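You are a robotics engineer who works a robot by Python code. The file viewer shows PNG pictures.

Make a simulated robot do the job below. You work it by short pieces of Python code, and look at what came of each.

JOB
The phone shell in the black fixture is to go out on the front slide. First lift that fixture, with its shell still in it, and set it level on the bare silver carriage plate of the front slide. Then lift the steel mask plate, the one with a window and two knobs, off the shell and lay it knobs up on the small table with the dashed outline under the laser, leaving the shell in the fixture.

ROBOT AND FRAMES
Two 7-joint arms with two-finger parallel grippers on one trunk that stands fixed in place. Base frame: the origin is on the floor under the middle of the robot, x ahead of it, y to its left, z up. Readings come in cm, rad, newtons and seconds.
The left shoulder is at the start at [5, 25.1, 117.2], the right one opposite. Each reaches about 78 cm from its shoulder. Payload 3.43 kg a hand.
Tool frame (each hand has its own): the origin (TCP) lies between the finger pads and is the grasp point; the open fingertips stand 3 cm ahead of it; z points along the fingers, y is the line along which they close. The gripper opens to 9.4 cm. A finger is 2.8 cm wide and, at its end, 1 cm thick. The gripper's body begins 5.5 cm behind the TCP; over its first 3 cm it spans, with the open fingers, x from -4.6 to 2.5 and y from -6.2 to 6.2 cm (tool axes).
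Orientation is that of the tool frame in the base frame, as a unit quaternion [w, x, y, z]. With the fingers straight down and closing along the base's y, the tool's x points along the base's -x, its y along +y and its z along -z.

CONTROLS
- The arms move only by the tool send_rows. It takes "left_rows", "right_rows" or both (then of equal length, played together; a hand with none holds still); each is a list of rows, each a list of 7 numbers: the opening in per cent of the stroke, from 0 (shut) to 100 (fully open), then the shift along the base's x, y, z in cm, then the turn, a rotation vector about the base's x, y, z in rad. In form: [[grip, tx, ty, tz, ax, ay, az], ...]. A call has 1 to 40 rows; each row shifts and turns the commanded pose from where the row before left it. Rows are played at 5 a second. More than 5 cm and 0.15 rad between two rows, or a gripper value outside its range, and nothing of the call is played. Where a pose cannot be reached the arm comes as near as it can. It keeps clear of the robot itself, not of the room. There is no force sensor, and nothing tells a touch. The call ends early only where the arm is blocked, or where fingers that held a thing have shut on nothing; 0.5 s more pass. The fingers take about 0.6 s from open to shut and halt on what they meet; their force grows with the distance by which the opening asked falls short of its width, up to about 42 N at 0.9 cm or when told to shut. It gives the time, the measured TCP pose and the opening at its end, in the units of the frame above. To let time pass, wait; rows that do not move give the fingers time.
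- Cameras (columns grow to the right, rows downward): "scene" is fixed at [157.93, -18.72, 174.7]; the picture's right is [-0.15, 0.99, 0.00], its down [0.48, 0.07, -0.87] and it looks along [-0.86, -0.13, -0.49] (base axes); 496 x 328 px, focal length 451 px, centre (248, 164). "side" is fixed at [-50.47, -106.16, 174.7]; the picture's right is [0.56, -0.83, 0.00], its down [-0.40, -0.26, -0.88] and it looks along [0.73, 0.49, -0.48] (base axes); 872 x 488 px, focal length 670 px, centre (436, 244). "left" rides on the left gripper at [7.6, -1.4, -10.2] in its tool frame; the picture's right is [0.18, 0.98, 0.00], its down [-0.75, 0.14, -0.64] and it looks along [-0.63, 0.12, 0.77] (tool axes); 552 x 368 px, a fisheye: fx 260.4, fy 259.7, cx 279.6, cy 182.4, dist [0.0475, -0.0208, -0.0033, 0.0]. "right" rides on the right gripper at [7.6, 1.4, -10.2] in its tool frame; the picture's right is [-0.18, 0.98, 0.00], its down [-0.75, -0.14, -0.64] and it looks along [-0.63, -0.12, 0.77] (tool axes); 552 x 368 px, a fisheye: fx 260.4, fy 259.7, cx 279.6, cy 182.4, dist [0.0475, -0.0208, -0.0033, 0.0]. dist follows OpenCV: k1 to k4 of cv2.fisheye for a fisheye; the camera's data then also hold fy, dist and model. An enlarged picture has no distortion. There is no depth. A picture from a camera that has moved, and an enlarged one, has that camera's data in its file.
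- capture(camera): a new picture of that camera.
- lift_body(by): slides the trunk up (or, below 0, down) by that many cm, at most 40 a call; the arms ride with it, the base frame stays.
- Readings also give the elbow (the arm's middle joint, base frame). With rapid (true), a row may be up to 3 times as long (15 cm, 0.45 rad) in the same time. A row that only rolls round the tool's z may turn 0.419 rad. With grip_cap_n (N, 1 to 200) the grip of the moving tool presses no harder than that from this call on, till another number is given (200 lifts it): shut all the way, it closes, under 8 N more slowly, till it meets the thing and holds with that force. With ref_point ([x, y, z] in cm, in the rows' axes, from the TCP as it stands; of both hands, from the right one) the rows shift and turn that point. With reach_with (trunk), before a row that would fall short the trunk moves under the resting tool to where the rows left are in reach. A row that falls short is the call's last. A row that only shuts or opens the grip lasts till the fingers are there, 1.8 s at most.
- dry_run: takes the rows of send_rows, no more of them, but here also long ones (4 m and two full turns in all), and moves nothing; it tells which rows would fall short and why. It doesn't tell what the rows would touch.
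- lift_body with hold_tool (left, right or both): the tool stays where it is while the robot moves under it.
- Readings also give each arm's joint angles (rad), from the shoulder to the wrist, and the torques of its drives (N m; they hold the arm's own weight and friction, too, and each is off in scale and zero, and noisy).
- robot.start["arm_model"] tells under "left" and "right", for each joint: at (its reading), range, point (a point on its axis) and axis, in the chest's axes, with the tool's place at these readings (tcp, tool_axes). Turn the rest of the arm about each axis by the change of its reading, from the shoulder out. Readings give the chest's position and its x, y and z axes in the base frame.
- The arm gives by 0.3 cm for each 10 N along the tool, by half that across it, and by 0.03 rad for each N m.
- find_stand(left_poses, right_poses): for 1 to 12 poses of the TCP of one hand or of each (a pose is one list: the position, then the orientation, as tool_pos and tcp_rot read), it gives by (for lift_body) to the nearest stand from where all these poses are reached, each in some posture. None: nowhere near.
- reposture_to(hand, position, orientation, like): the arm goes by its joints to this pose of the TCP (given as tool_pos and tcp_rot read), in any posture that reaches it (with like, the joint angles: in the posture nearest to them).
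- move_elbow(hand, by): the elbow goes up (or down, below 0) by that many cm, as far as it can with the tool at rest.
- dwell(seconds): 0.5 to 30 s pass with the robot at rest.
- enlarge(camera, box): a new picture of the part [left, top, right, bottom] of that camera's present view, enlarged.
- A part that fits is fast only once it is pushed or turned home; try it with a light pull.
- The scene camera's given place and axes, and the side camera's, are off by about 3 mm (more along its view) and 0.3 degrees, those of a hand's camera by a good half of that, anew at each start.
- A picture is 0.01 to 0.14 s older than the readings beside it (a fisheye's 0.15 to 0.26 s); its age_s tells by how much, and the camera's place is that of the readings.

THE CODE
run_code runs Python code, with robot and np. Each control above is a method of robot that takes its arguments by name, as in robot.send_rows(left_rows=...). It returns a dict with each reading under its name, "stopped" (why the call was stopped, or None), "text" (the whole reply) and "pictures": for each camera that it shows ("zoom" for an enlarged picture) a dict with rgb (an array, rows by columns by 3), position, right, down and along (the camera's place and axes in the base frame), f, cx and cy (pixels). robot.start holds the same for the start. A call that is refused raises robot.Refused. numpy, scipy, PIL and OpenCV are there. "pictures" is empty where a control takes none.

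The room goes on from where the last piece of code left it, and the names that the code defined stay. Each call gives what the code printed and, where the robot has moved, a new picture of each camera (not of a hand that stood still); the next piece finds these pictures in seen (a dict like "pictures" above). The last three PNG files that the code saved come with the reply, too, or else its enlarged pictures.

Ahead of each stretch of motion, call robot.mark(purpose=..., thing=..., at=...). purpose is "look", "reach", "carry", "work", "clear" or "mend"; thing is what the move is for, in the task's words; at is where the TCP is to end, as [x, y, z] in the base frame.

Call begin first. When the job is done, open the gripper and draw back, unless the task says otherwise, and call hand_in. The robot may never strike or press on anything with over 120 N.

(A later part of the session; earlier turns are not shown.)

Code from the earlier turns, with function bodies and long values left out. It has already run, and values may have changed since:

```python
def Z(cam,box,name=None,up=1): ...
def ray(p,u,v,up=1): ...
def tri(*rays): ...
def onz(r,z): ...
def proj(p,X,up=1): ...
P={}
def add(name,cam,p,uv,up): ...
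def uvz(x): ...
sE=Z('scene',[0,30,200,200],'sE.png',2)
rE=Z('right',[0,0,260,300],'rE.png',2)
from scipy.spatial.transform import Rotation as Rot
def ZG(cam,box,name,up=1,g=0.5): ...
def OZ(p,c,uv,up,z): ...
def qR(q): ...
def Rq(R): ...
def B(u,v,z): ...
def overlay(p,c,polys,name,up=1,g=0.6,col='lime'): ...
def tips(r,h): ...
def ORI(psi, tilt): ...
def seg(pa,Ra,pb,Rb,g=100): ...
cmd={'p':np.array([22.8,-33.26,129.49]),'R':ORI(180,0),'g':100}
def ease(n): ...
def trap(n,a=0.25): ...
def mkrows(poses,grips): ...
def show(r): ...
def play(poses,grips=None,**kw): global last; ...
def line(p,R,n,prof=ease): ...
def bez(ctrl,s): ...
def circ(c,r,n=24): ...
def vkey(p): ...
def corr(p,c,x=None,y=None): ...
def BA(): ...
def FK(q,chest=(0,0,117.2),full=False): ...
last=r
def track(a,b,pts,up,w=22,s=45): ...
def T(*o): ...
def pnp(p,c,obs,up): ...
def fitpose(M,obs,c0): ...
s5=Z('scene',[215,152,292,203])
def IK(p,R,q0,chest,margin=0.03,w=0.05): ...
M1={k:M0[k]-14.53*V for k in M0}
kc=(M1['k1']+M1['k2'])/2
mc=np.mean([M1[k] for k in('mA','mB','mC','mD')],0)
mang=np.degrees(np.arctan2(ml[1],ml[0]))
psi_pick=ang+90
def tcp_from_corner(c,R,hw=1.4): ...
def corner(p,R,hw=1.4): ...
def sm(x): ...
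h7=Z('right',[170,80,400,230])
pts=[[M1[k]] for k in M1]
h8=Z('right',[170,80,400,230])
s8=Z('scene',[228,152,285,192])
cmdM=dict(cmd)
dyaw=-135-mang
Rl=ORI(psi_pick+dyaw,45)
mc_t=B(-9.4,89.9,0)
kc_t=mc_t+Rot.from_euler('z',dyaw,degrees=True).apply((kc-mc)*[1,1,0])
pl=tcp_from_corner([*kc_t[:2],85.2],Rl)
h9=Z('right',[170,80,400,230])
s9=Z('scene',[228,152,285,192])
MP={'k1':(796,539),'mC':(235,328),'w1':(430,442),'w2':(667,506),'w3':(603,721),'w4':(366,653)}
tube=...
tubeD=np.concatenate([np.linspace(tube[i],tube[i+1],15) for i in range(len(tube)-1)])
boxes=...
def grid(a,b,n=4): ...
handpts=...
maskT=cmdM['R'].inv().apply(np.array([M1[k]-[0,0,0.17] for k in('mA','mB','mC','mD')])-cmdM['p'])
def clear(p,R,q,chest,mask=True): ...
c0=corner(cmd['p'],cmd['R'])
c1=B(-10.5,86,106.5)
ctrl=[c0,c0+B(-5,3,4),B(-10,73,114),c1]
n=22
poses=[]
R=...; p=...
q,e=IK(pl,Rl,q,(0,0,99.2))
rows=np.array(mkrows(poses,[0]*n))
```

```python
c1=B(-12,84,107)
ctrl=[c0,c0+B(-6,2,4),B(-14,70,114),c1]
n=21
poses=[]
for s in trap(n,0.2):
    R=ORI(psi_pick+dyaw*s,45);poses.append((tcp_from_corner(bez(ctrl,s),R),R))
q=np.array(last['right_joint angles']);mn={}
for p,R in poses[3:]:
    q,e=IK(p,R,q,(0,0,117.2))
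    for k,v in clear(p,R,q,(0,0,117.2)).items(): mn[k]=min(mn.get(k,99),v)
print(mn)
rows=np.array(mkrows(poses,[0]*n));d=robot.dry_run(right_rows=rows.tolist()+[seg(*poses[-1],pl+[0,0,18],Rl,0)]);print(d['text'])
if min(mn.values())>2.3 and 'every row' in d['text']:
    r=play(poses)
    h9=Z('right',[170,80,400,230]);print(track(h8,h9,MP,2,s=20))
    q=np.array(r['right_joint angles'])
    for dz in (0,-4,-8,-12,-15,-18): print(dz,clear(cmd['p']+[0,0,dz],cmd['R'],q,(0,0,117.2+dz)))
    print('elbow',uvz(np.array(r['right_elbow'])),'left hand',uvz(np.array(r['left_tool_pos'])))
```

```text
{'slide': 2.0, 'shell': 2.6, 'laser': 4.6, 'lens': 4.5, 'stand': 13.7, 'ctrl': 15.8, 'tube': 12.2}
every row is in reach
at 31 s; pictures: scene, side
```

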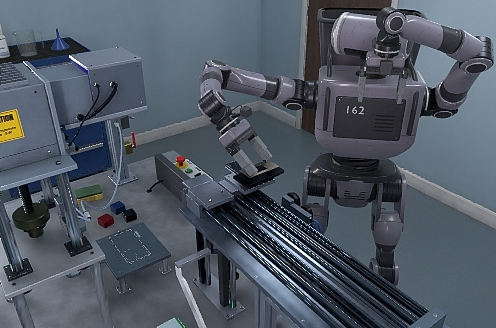

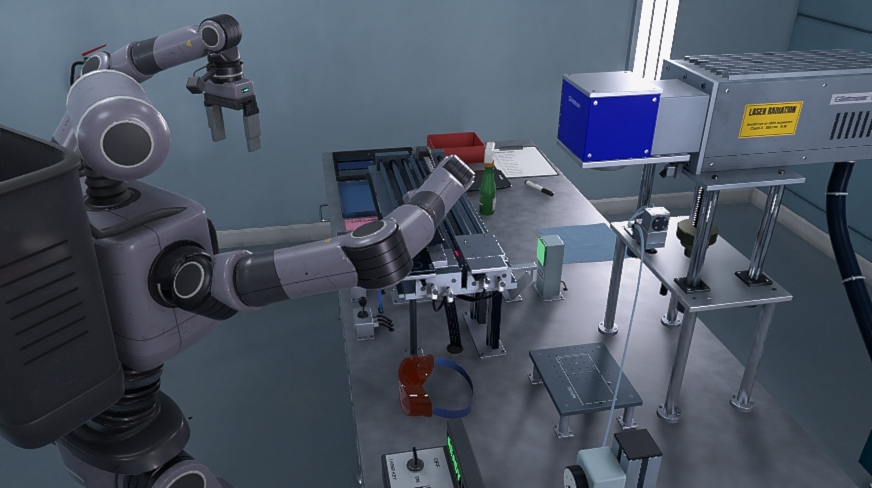

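```python
r=play(poses)
h9=Z('right',[170,80,400,230]);print(track(h8,h9,MP,2,s=20))
q=np.array(r['right_joint angles'])
for dz in (0,-4,-8,-12,-15,-18): print(dz,clear(cmd['p']+[0,0,dz],cmd['R'],q,(0,0,117.2+dz)))
print('elbow',uvz(np.array(r['right_elbow'])),'left hand',uvz(np.array(r['left_tool_pos'])))
for dz in (14,16,18): print(dz,robot.dry_run(right_rows=[seg(cmd['p'],cmd['R'],pl+[0,0,dz],Rl,0)])['text'])
overlay(h9,'right',[],'a.png',2)
```

```text
stopped None t 35.8 pos [ 49.85 -67.57 110.  ] uvz [-12.53  83.03 110.  ] err [-0.06  0.06 -0.11] roterr deg [ 0.1   0.05 -0.12] w 8.16
 q [-0.59, 1.74, 0.614, 1.236, -1.555, 0.853, 0.161] tau [5.87, 9.05, 5.92, -0.87, -0.17, -0.62, 0.01] elbow [9.64, -54.55, 121.62] chest [0.02, -0.04, 117.22]
{'k1': (-2.6, -3.0, 0.68), 'mC': (28.5, 8.6, 0.16), 'w1': (0.6, -5.1, 0.72), 'w2': (6.0, -40.0, 0.11), 'w3': (-40.0, 40.0, 0.09), 'w4': (-40.0, 40.0, 0.02)}
0 {'slide': 3.0, 'shell': 20.3, 'laser': 4.6, 'lens': 4.5, 'stand': 13.7, 'ctrl': 22.1, 'tube': 12.2}
-4 {'slide': 3.0, 'shell': 20.2, 'laser': 8.2, 'lens': 7.2, 'stand': 13.7, 'ctrl': 18.1, 'tube': 9.4}
-8 {'slide': 3.0, 'shell': 20.2, 'laser': 12.0, 'lens': 10.1, 'stand': 13.7, 'ctrl': 14.1, 'tube': 7.0}
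-12 {'slide': 3.0, 'shell': 20.2, 'laser': 15.9, 'lens': 13.4, 'stand': 13.7, 'ctrl': 10.2, 'tube': 5.3}
-15 {'slide': 3.0, 'shell': 20.3, 'laser': 18.9, 'lens': 16.2, 'stand': 13.7, 'ctrl': 7.2, 'tube': 5.3}
-18 {'slide': 3.0, 'shell': 20.7, 'laser': 21.8, 'lens': 19.0, 'stand': 13.7, 'ctrl': 4.3, 'tube': 6.3}
elbow [-31.76  45.39 121.62] left hand [ 24.07  24.35 130.26]
14 every row is in reach
16 every row is in reach
18 every row is in reach
at 36 s; pictures: scene, right, side, a.png
```

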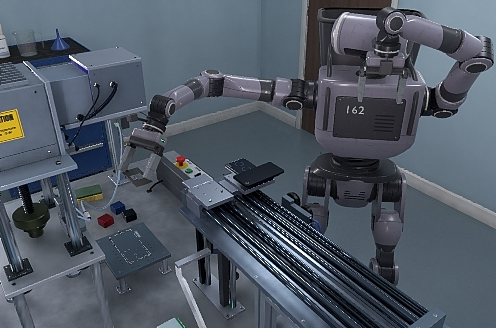

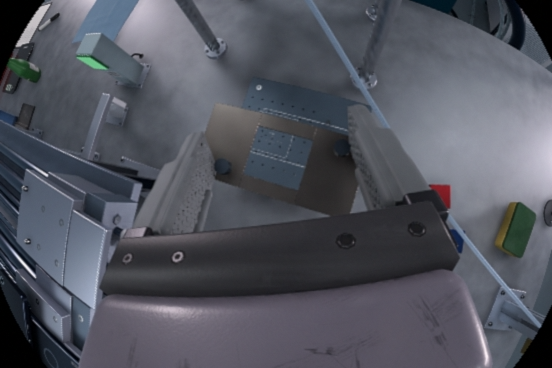

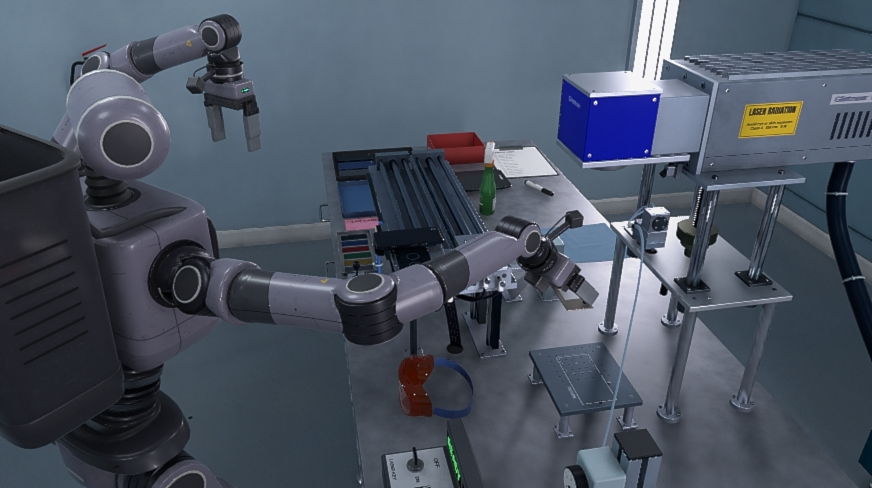

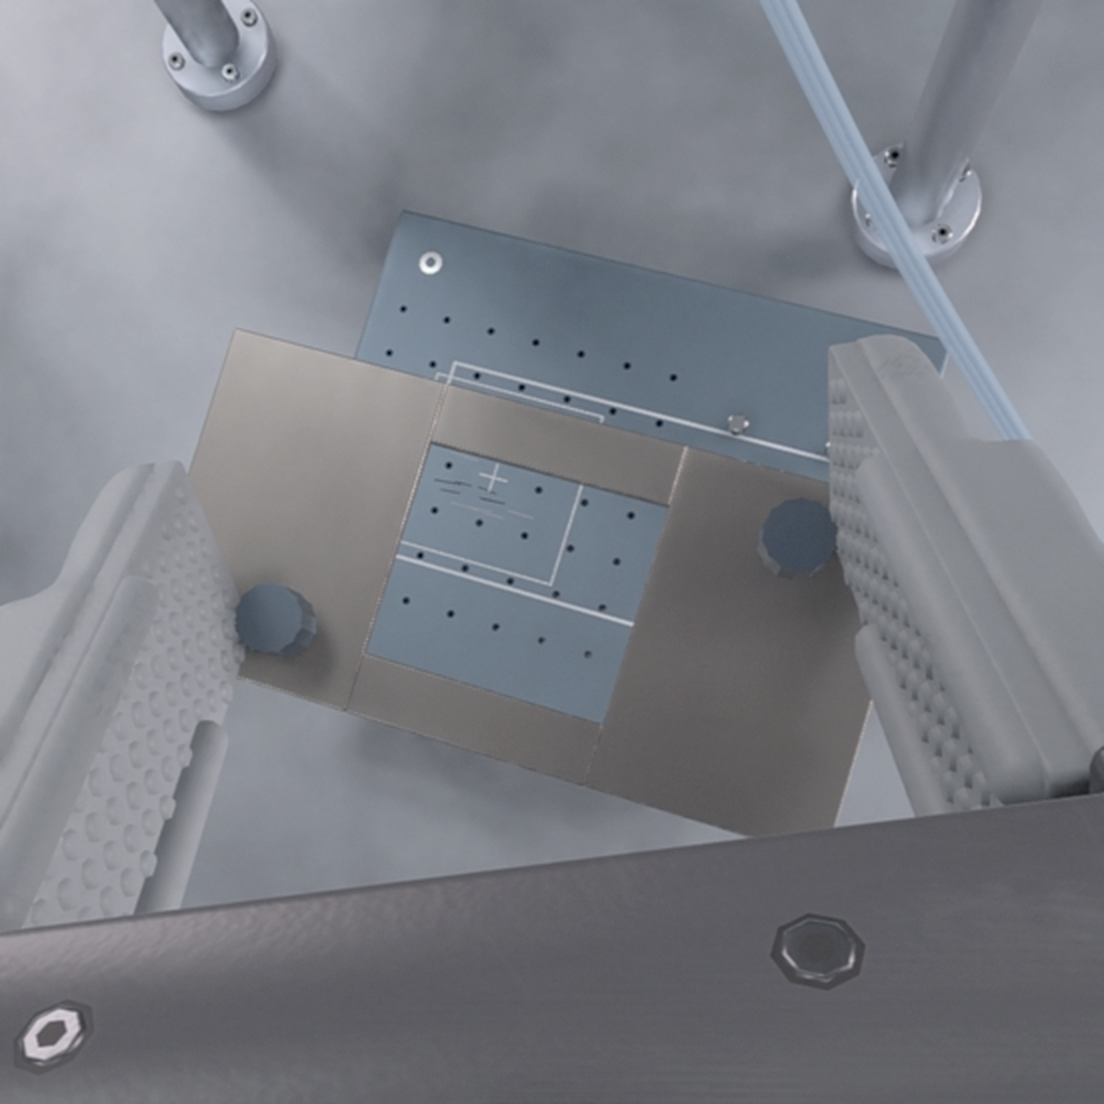

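```python
es=T(('scene',sE,(697,495),2),('right',rE,(281,294),2));print('e-stop',es)
cb=T(('scene',sE,(597,484),2),('right',rE,(229,325),2));print('box top',cb)
if max(es[0][2],cb[0][2])<96:
    r=robot.lift_body(by=-16);cmd['p']=cmd['p']+[0,0,-16];last=r;show(r)
    h10=Z('right',[170,80,400,230]);d10=Z('side',[510,330,660,440]);s10=Z('scene',[85,195,195,280])
    def maskW(r): return np.array(r['right_tool_pos'])+qR(r['right_tcp_rot']).apply(maskT)
    pts=[[P[k]] for k in('cross','ts1','ts2','ts3','ts4','o1','o2','o3','o4')]+[maskW(r)]
    overlay(h10,'right',pts,'a.png',2);overlay(s10,'scene',pts,'b.png',2.5);overlay(d10,'side',pts,'c.png',1.5)
```

```text
e-stop (array([-46.82,  51.7 ,  87.1 ]), [0.18, 0.18])
box top (array([-52.8 ,  59.93,  88.24]), [0.47, 0.47])
stopped None t 38.3 pos [ 49.86 -67.39  93.99] uvz [-12.4   82.91  93.99] err [ 0.08 -0.06 -0.12] roterr deg [0.   0.01 0.12] w 8.16
 q [-0.578, 1.742, 0.6, 1.239, -1.555, 0.855, 0.161] tau [5.15, 8.46, 6.0, -0.75, -0.15, -0.79, 0.01] elbow [9.9, -54.21, 105.27] chest [0.02, -0.01, 101.09]
at 38 s; pictures: scene, right, left, side, a.png, b.png, c.png
```

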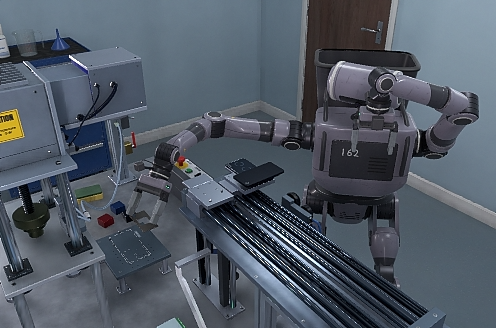

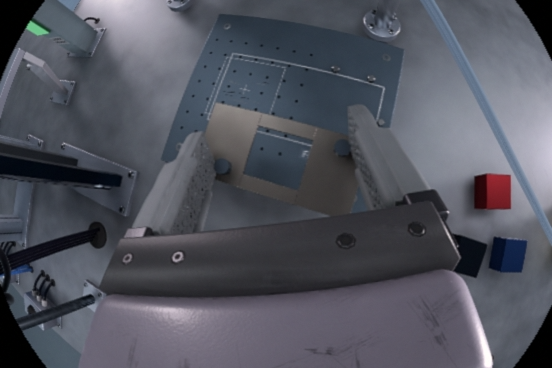

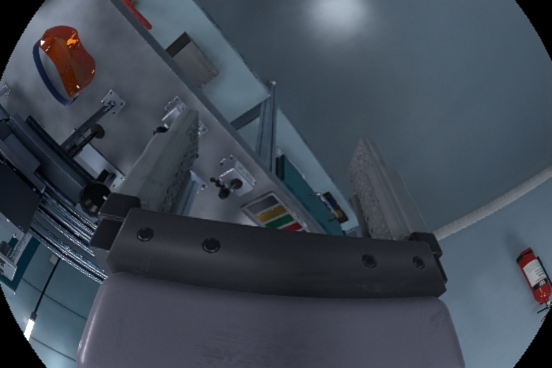

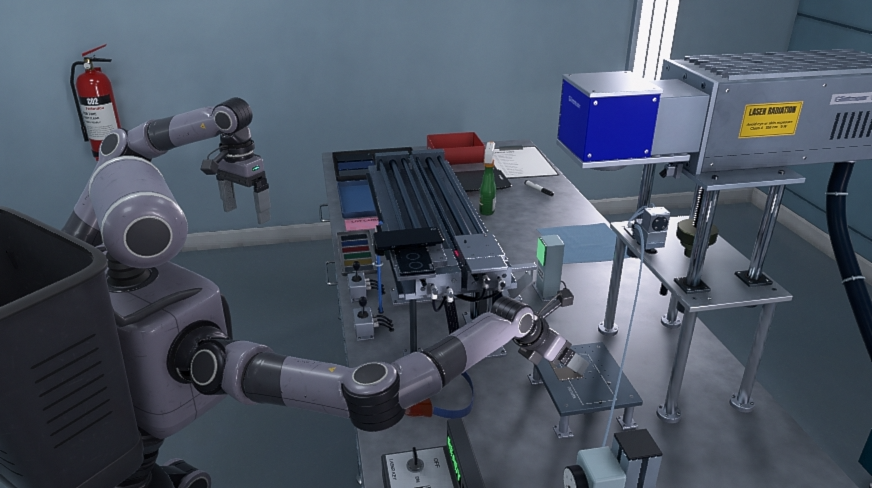

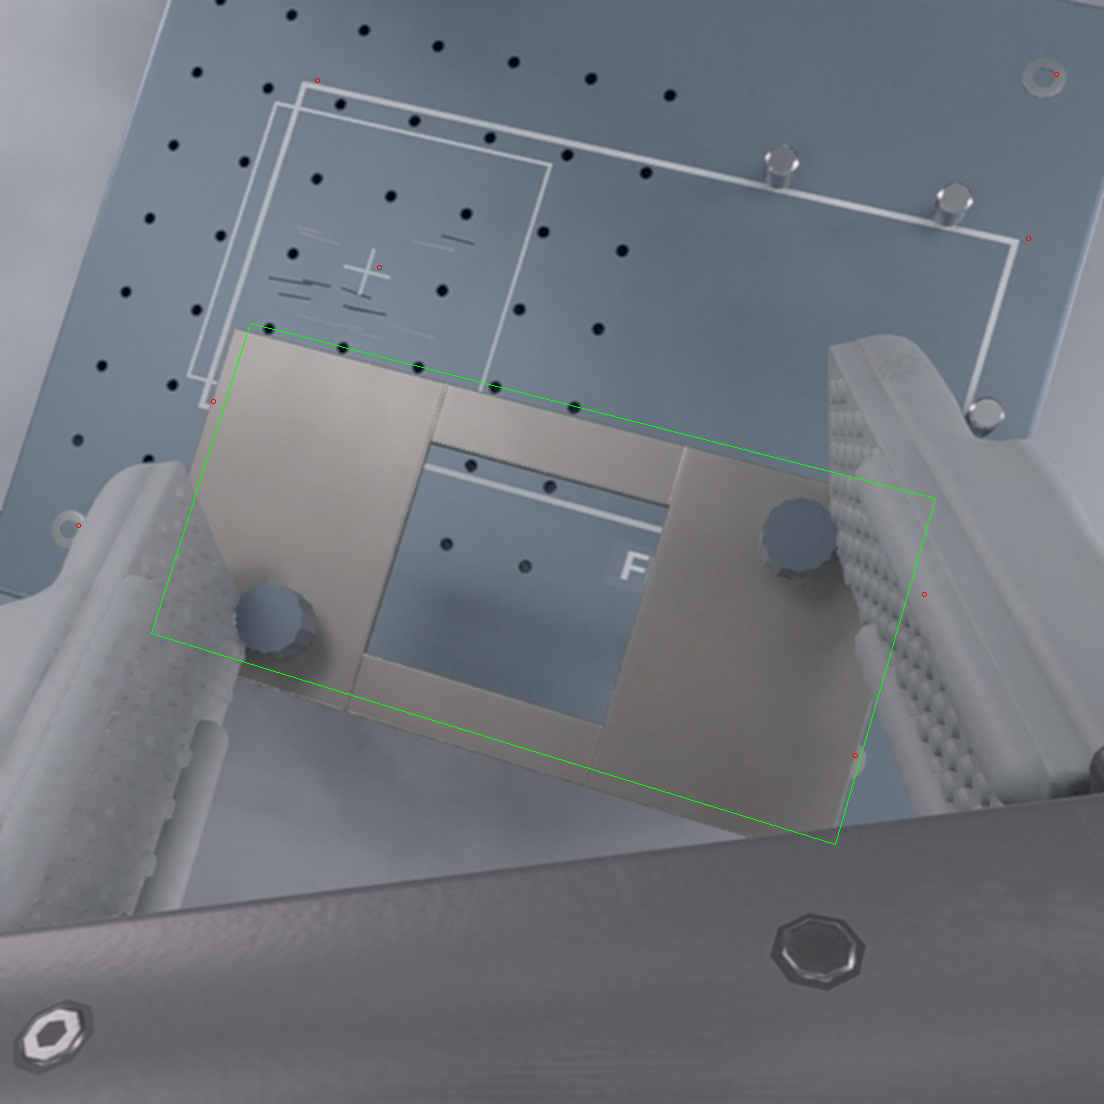

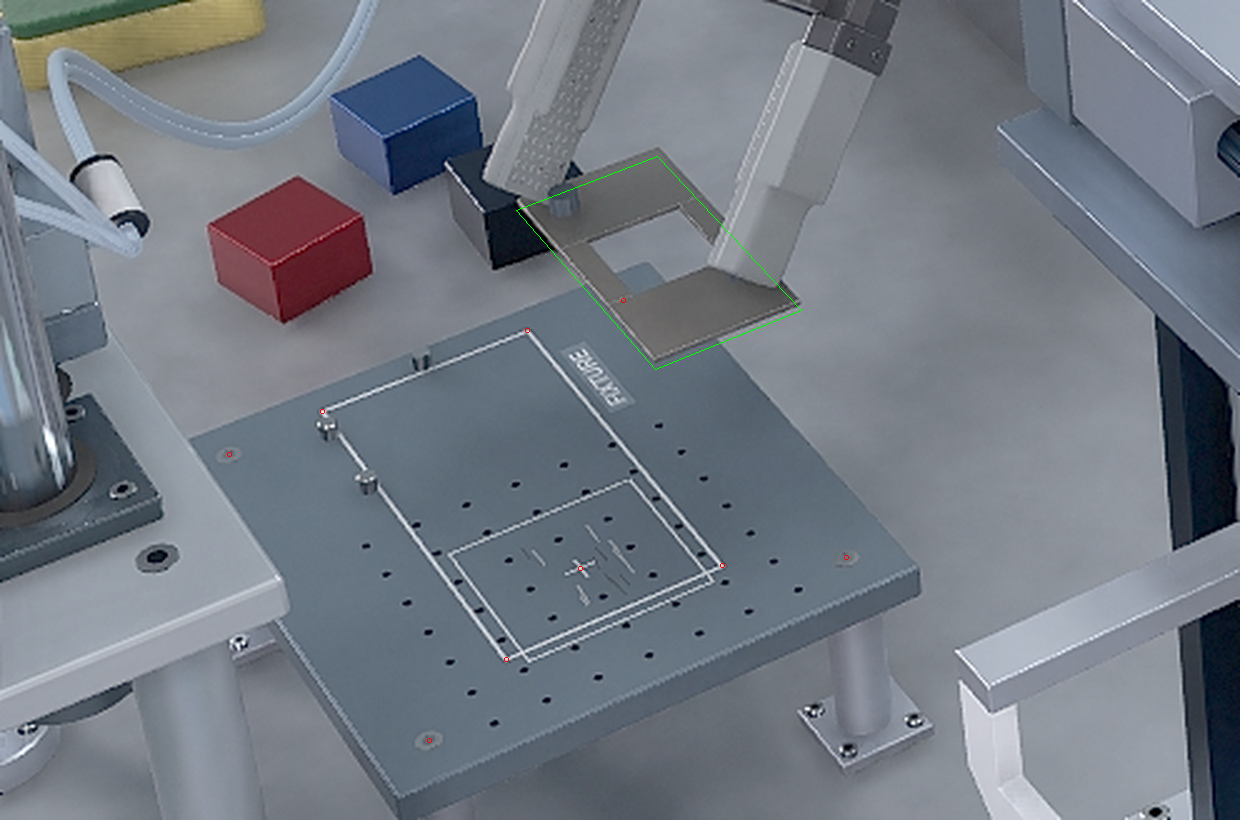

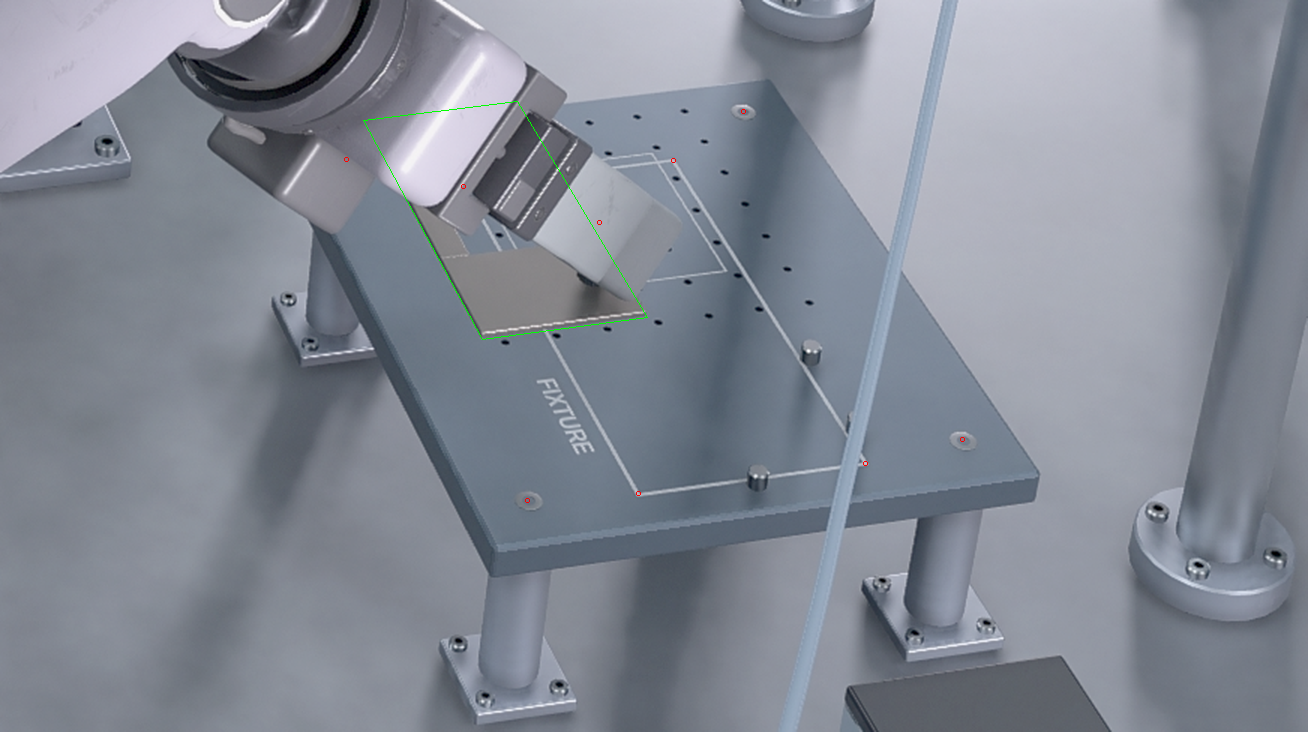

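```python
pnp(h10,'right',[(P[k],uv) for k,uv in {'cross':(367,271),'o2':(304,84),'o4':(1016,241),'o1':(202,406),'ts4':(1044,77),'ts1':(69,529)}.items()],2)
mA=T(('scene',s10,(658,148),2.5),('side',d10,(483,331),1.5));mB=T(('scene',s10,(520,202),2.5),('side',d10,(644,310),1.5));mC=T(('scene',s10,(655,358),2.5),('right',h10,(235,328),2))
print(mA,mB,mC,OZ(s10,'scene',(800,300),2.5,mA[0][2]))
cen=(mA[0]+mC[0])/2;print('centre',cen)
dd=np.array([-10.0,89.95,85.0+0.17+0.5])-cen;print(dd)
pa=cmd['p'].copy();pb=pa+B(*dd)
poses=[(bez([pa,pb+[0,0,2.5],pb],s),cmd['R']) for s in ease(9)]
d=robot.dry_run(right_rows=mkrows(poses,[0]*9)+[[0,0,0,-0.7,0,0,0]]);print(d['text'])
if 'every row' in d['text'] and abs(dd[2]+5.3)<0.4:
    r=play(poses)
    h11=Z('right',[170,80,400,230]);d11=Z('side',[545,345,630,410]);s11=Z('scene',[100,222,170,270])
    pts=[[P[k]] for k in('cross','ts1','ts2','ts3','ts4','o1','o2','o3','o4')]
    overlay(h11,'right',pts,'a.png',2);overlay(s11,'scene',pts,'b.png',2.5);overlay(d11,'side',pts,'c.png',1.5)
```

```text
pnp [ 0.18 -0.08  0.01] [-0.04  0.09  0.15] 1.7601068398031299
(array([-16.89,  81.45,  91.02]), [0.01, 0.01]) (array([-16.85,  86.36,  90.97]), [0.02, 0.02]) (array([-6.58, 86.37, 91.02]), [0.0, 0.0]) [-6.56 81.42 91.02]
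centre [-11.73  83.91  91.02]
[ 1.73  6.04 -5.35]
every row is in reach
stopped None t 40.5 pos [ 55.42 -70.57  88.84] uvz [-10.71  89.09  88.84] err [0.03 0.08 0.08] roterr deg [0.   0.01 0.12] w 8.16
 q [-1.063, 2.032, 0.6, 0.791, -0.899, 0.607, -0.213] tau [7.39, 5.27, 4.54, -2.74, 0.17, -0.63, -0.08] elbow [18.16, -51.39, 106.43] chest [0.02, -0.01, 101.04]
at 40 s; pictures: scene, right, side, a.png, b.png, c.png
```

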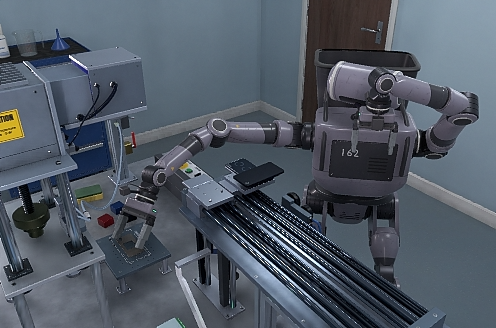

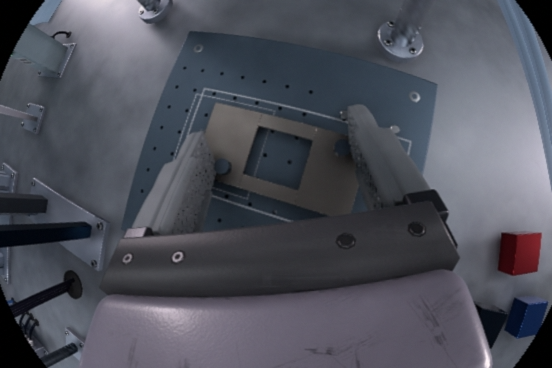

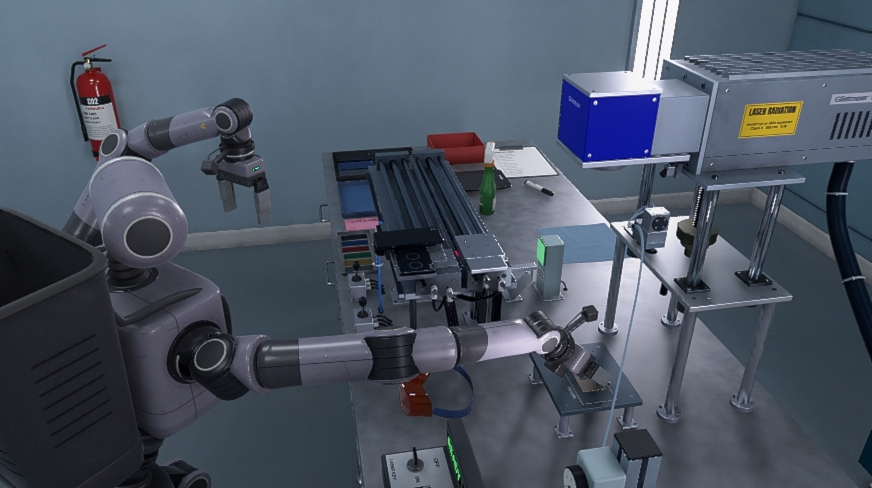

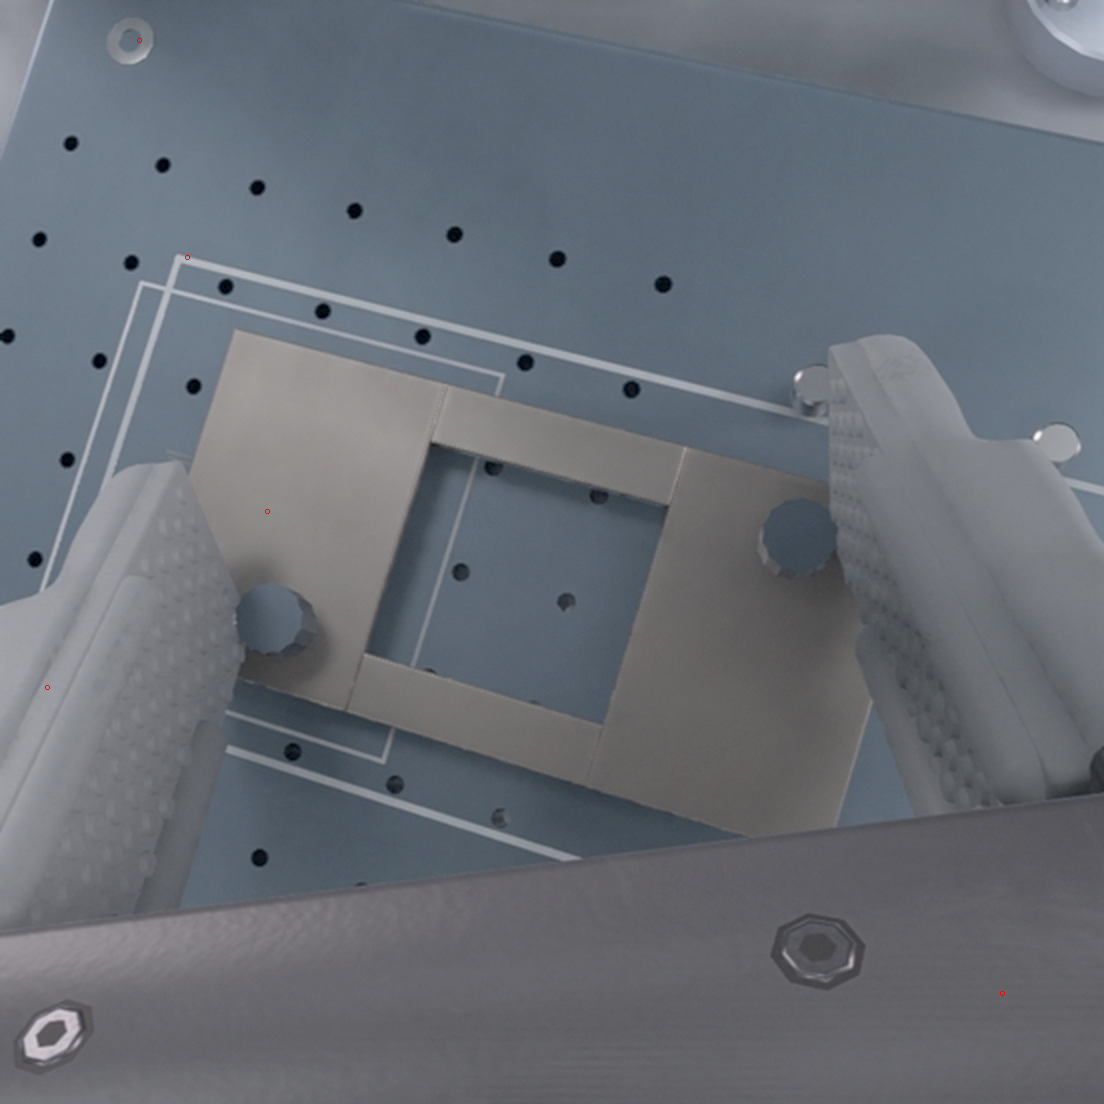

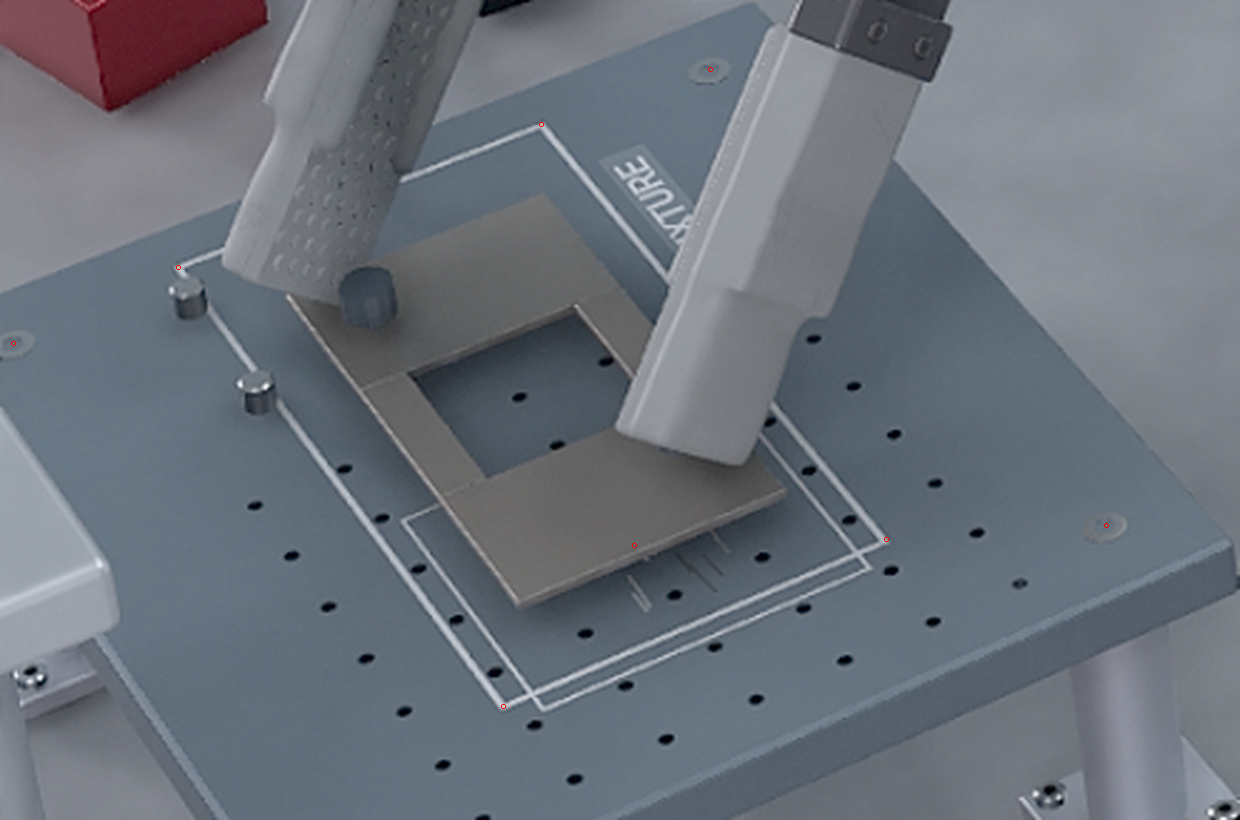

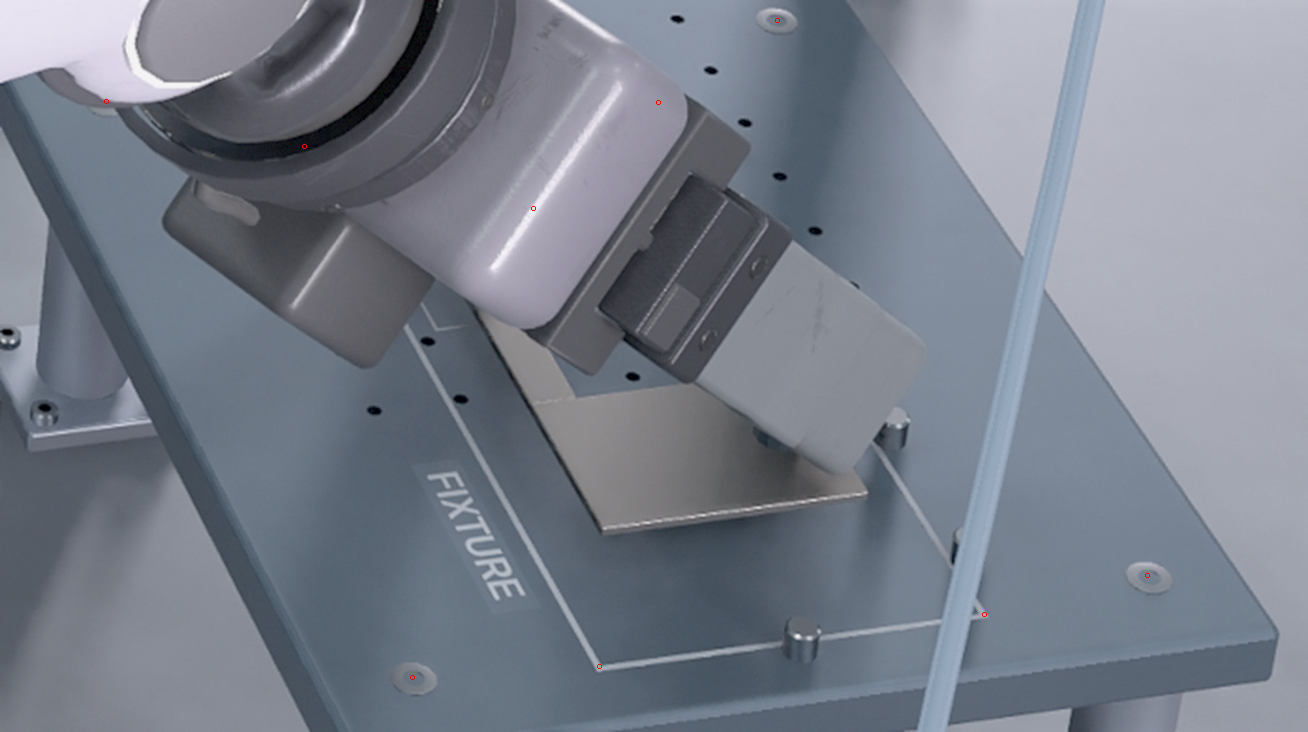

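```python
mA=T(('scene',s11,(545,194),2.5),('side',d11,(604,527),1.5));mB=T(('scene',s11,(288,294),2.5),('side',d11,(867,490),1.5));print(mA,mB)
gap=(mA[0][2]+mB[0][2])/2-0.16-85.01;print(gap)
if 0.4<gap<0.95:
    r=play(line(cmd['p']+[0,0,-gap-0.04],cmd['R'],4))
    h12=Z('right',[170,80,400,230]);d12=Z('side',[545,345,630,410]);s12=Z('scene',[100,222,170,270])
    print(track(h11,h12,MP,2,s=20))
    ts_=track(s11,s12,{'mC':(519,602),'mD':(785,492),'k':(368,290),'fing':(878,32)},2.5,w=14,s=25);print(ts_)
    print('expected px',proj(corr(s12,'scene'),B(*mB[0])-[0,0,gap],2.5)-proj(corr(s12,'scene'),B(*mB[0]),2.5))
    overlay(s12,'scene',[],'b.png',2.5);overlay(d12,'side',[],'c.png',1.5)
```

```text
(array([-15.22,  87.49,  85.62]), [0.04, 0.04]) (array([-15.23,  92.44,  85.65]), [0.02, 0.02])
0.46657384002948277
stopped None t 41.3 pos [ 55.28 -70.48  88.3 ] uvz [-10.75  88.93  88.3 ] err [-0.01 -0.09  0.04] roterr deg [-0.16  0.05 -0.04] w 8.16
 q [-1.075, 2.03, 0.602, 0.796, -0.895, 0.593, -0.213] tau [6.87, 4.54, 4.14, -2.64, 0.14, -0.5, -0.09] elbow [18.27, -51.41, 106.54] chest [0.01, -0.0, 101.05]
{'k1': (0.1, 0.0, 1.0), 'mC': (-5.3, -10.6, 0.91), 'w1': (-1.1, -2.2, 0.97), 'w2': (0.5, -1.3, 0.95), 'w3': (0.1, -0.0, 0.98), 'w4': (-0.6, -1.0, 0.88)}
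{'mC': (10.6, 15.6, 0.61), 'mD': (14.2, 18.2, 0.7), 'k': (4.1, 21.8, 0.98), 'fing': (4.3, 23.3, 0.98)}
expected px [[ 3.76 20.23]]
at 41 s; pictures: scene, right, side, b.png, c.png
```

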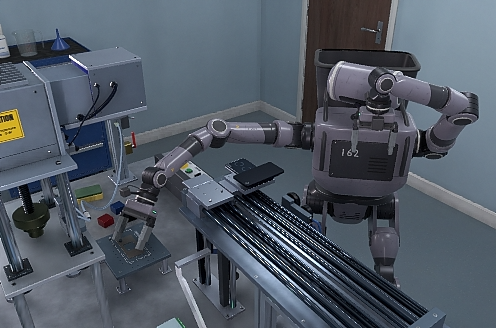

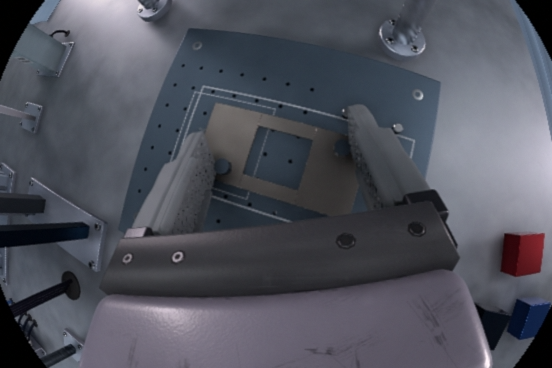

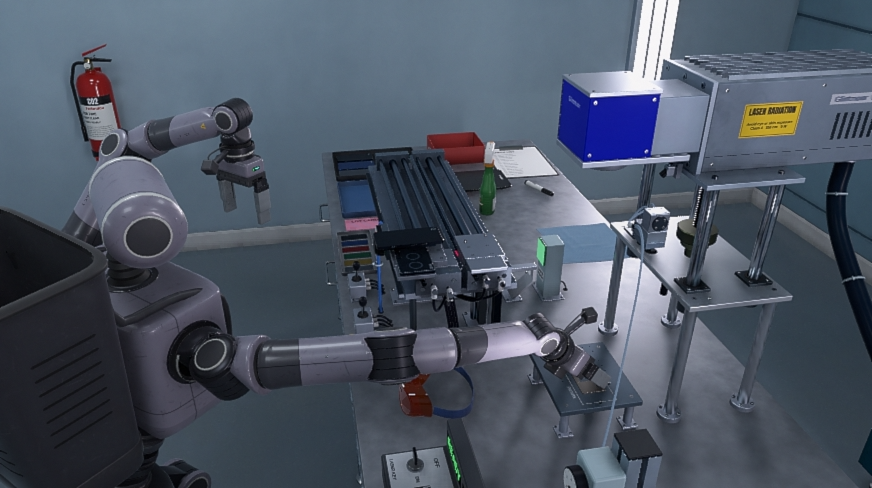

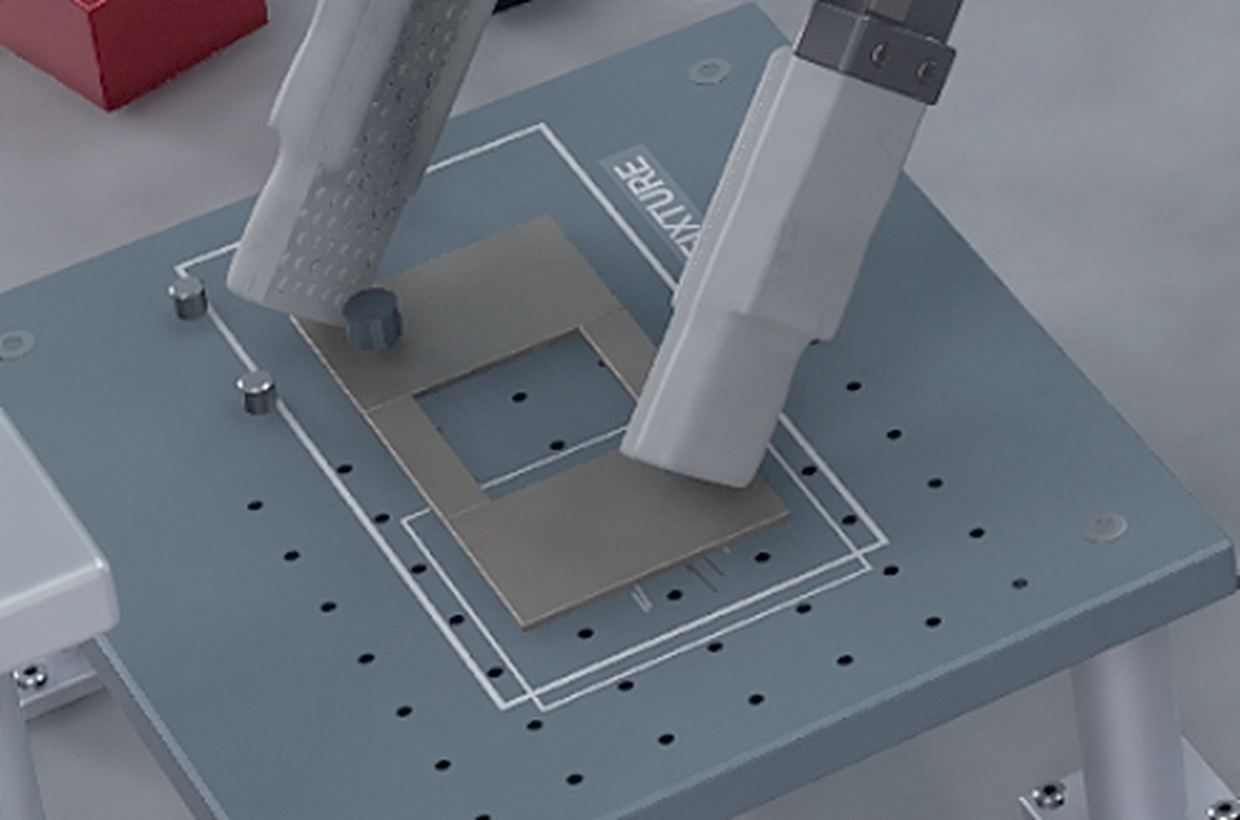

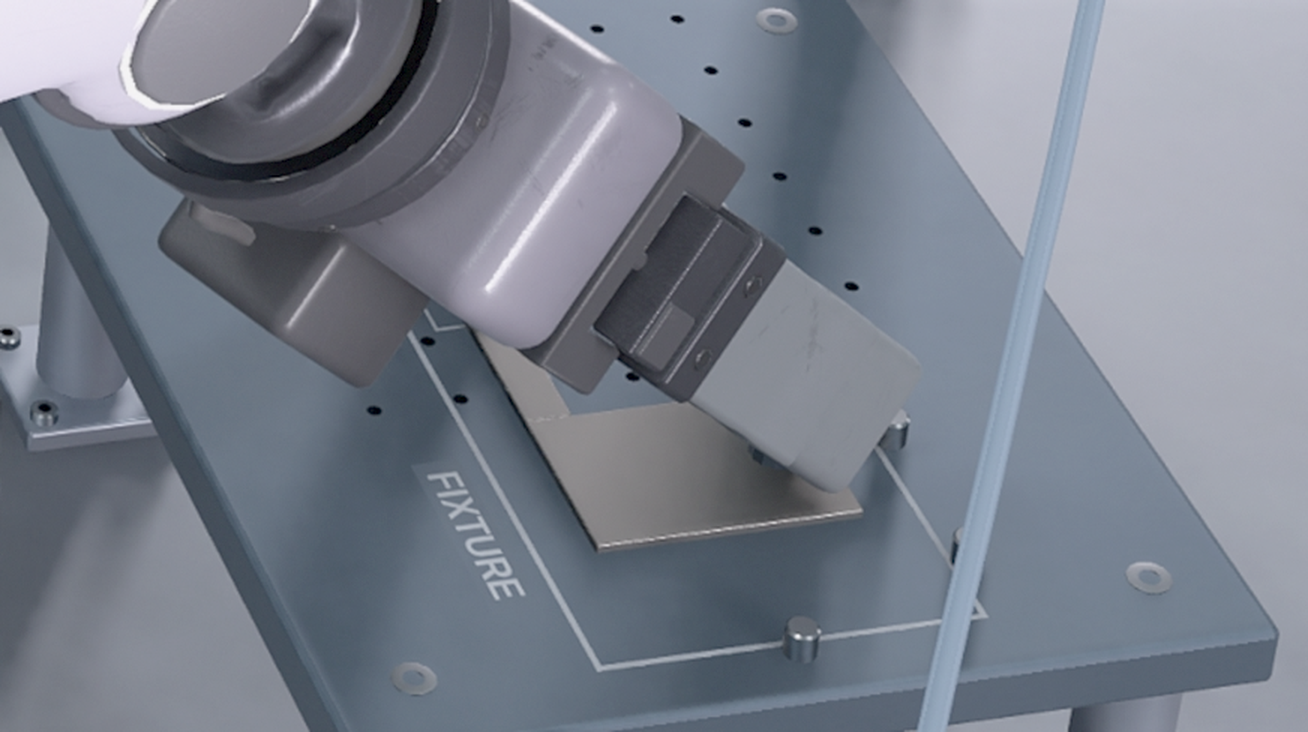

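```python
pa=cmd['p'].copy();pb=pa+B(-4.5,-10,14)
poses=[(bez([pa,pa+[0,0,6],pb],s),cmd['R']) for s in ease(10)]
q=np.array(last['right_joint angles']);mn={}
for p,R in poses:
    q,e=IK(p,R,q,(0,0,101.1))
    for k,v in clear(p,R,q,(0,0,101.1),False).items(): mn[k]=min(mn.get(k,99),v)
print(mn)
d=robot.dry_run(right_rows=mkrows(poses,[100]*10));print(d['text'])
if 'every row' in d['text'] and min(mn['slide'],mn['tube'])>2:
    robot.mark(purpose='clear',thing='steel mask plate',at=pb.tolist())
    r=play([(cmd['p'],cmd['R'])],[100])
    if r['right_width']>9: r=play(poses)
    d13=Z('side',[370,210,660,430]);s13=Z('scene',[100,222,170,270]);s14=Z('scene',[215,152,292,203]);d14=Z('side',[378,225,460,285])
    print(track(s5,s14,{'cam':(520,497),'FX':(225,210),'shellcorner':(1110,300),'fixcorner':(632,550)},2.5,w=14,s=10))
    overlay(s13,'scene',[],'a.png',2.5);overlay(s14,'scene',[],'b.png',2.5);overlay(d14,'side',[[M1['r1']],[M1['r2']]],'c.png',1.5)
```

```text
{'slide': 3.7, 'shell': 21.1, 'laser': 13.7, 'lens': 13.0, 'stand': 7.7, 'ctrl': 6.6, 'tube': 3.6}
every row is in reach
stopped None t 42.1 pos [ 55.21 -70.51  88.34] uvz [-10.82  88.9   88.34] err [-0.08 -0.11  0.08] roterr deg [-0.1  -0.05  0.05] w 9.4
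 q [-1.052, 2.04, 0.545, 0.799, -0.843, 0.579, -0.232] tau [6.88, 4.26, 3.74, -2.22, 0.0, -0.38, 0.0] elbow [18.46, -51.0, 106.75] chest [0.01, -0.0, 101.07]
stopped None t 44.6 pos [ 45.04 -66.61 102.18] uvz [-15.25  78.95 102.18] err [-0.01 -0.06 -0.08] roterr deg [-0.12  0.1   0.11] w 9.4
 q [0.182, 1.854, -0.051, 1.353, -1.433, 0.981, 0.15] tau [3.71, 10.43, 6.28, -1.48, -0.02, -0.61, -0.09] elbow [5.33, -53.64, 109.85] chest [0.02, -0.01, 101.1]
{'cam': (0.4, -0.5, 0.44), 'FX': (0.5, 0.0, 0.77), 'shellcorner': (0.3, -0.5, 1.0), 'fixcorner': (0.6, 0.4, 1.0)}
at 45 s; pictures: scene, right, side, a.png, b.png, c.png
```

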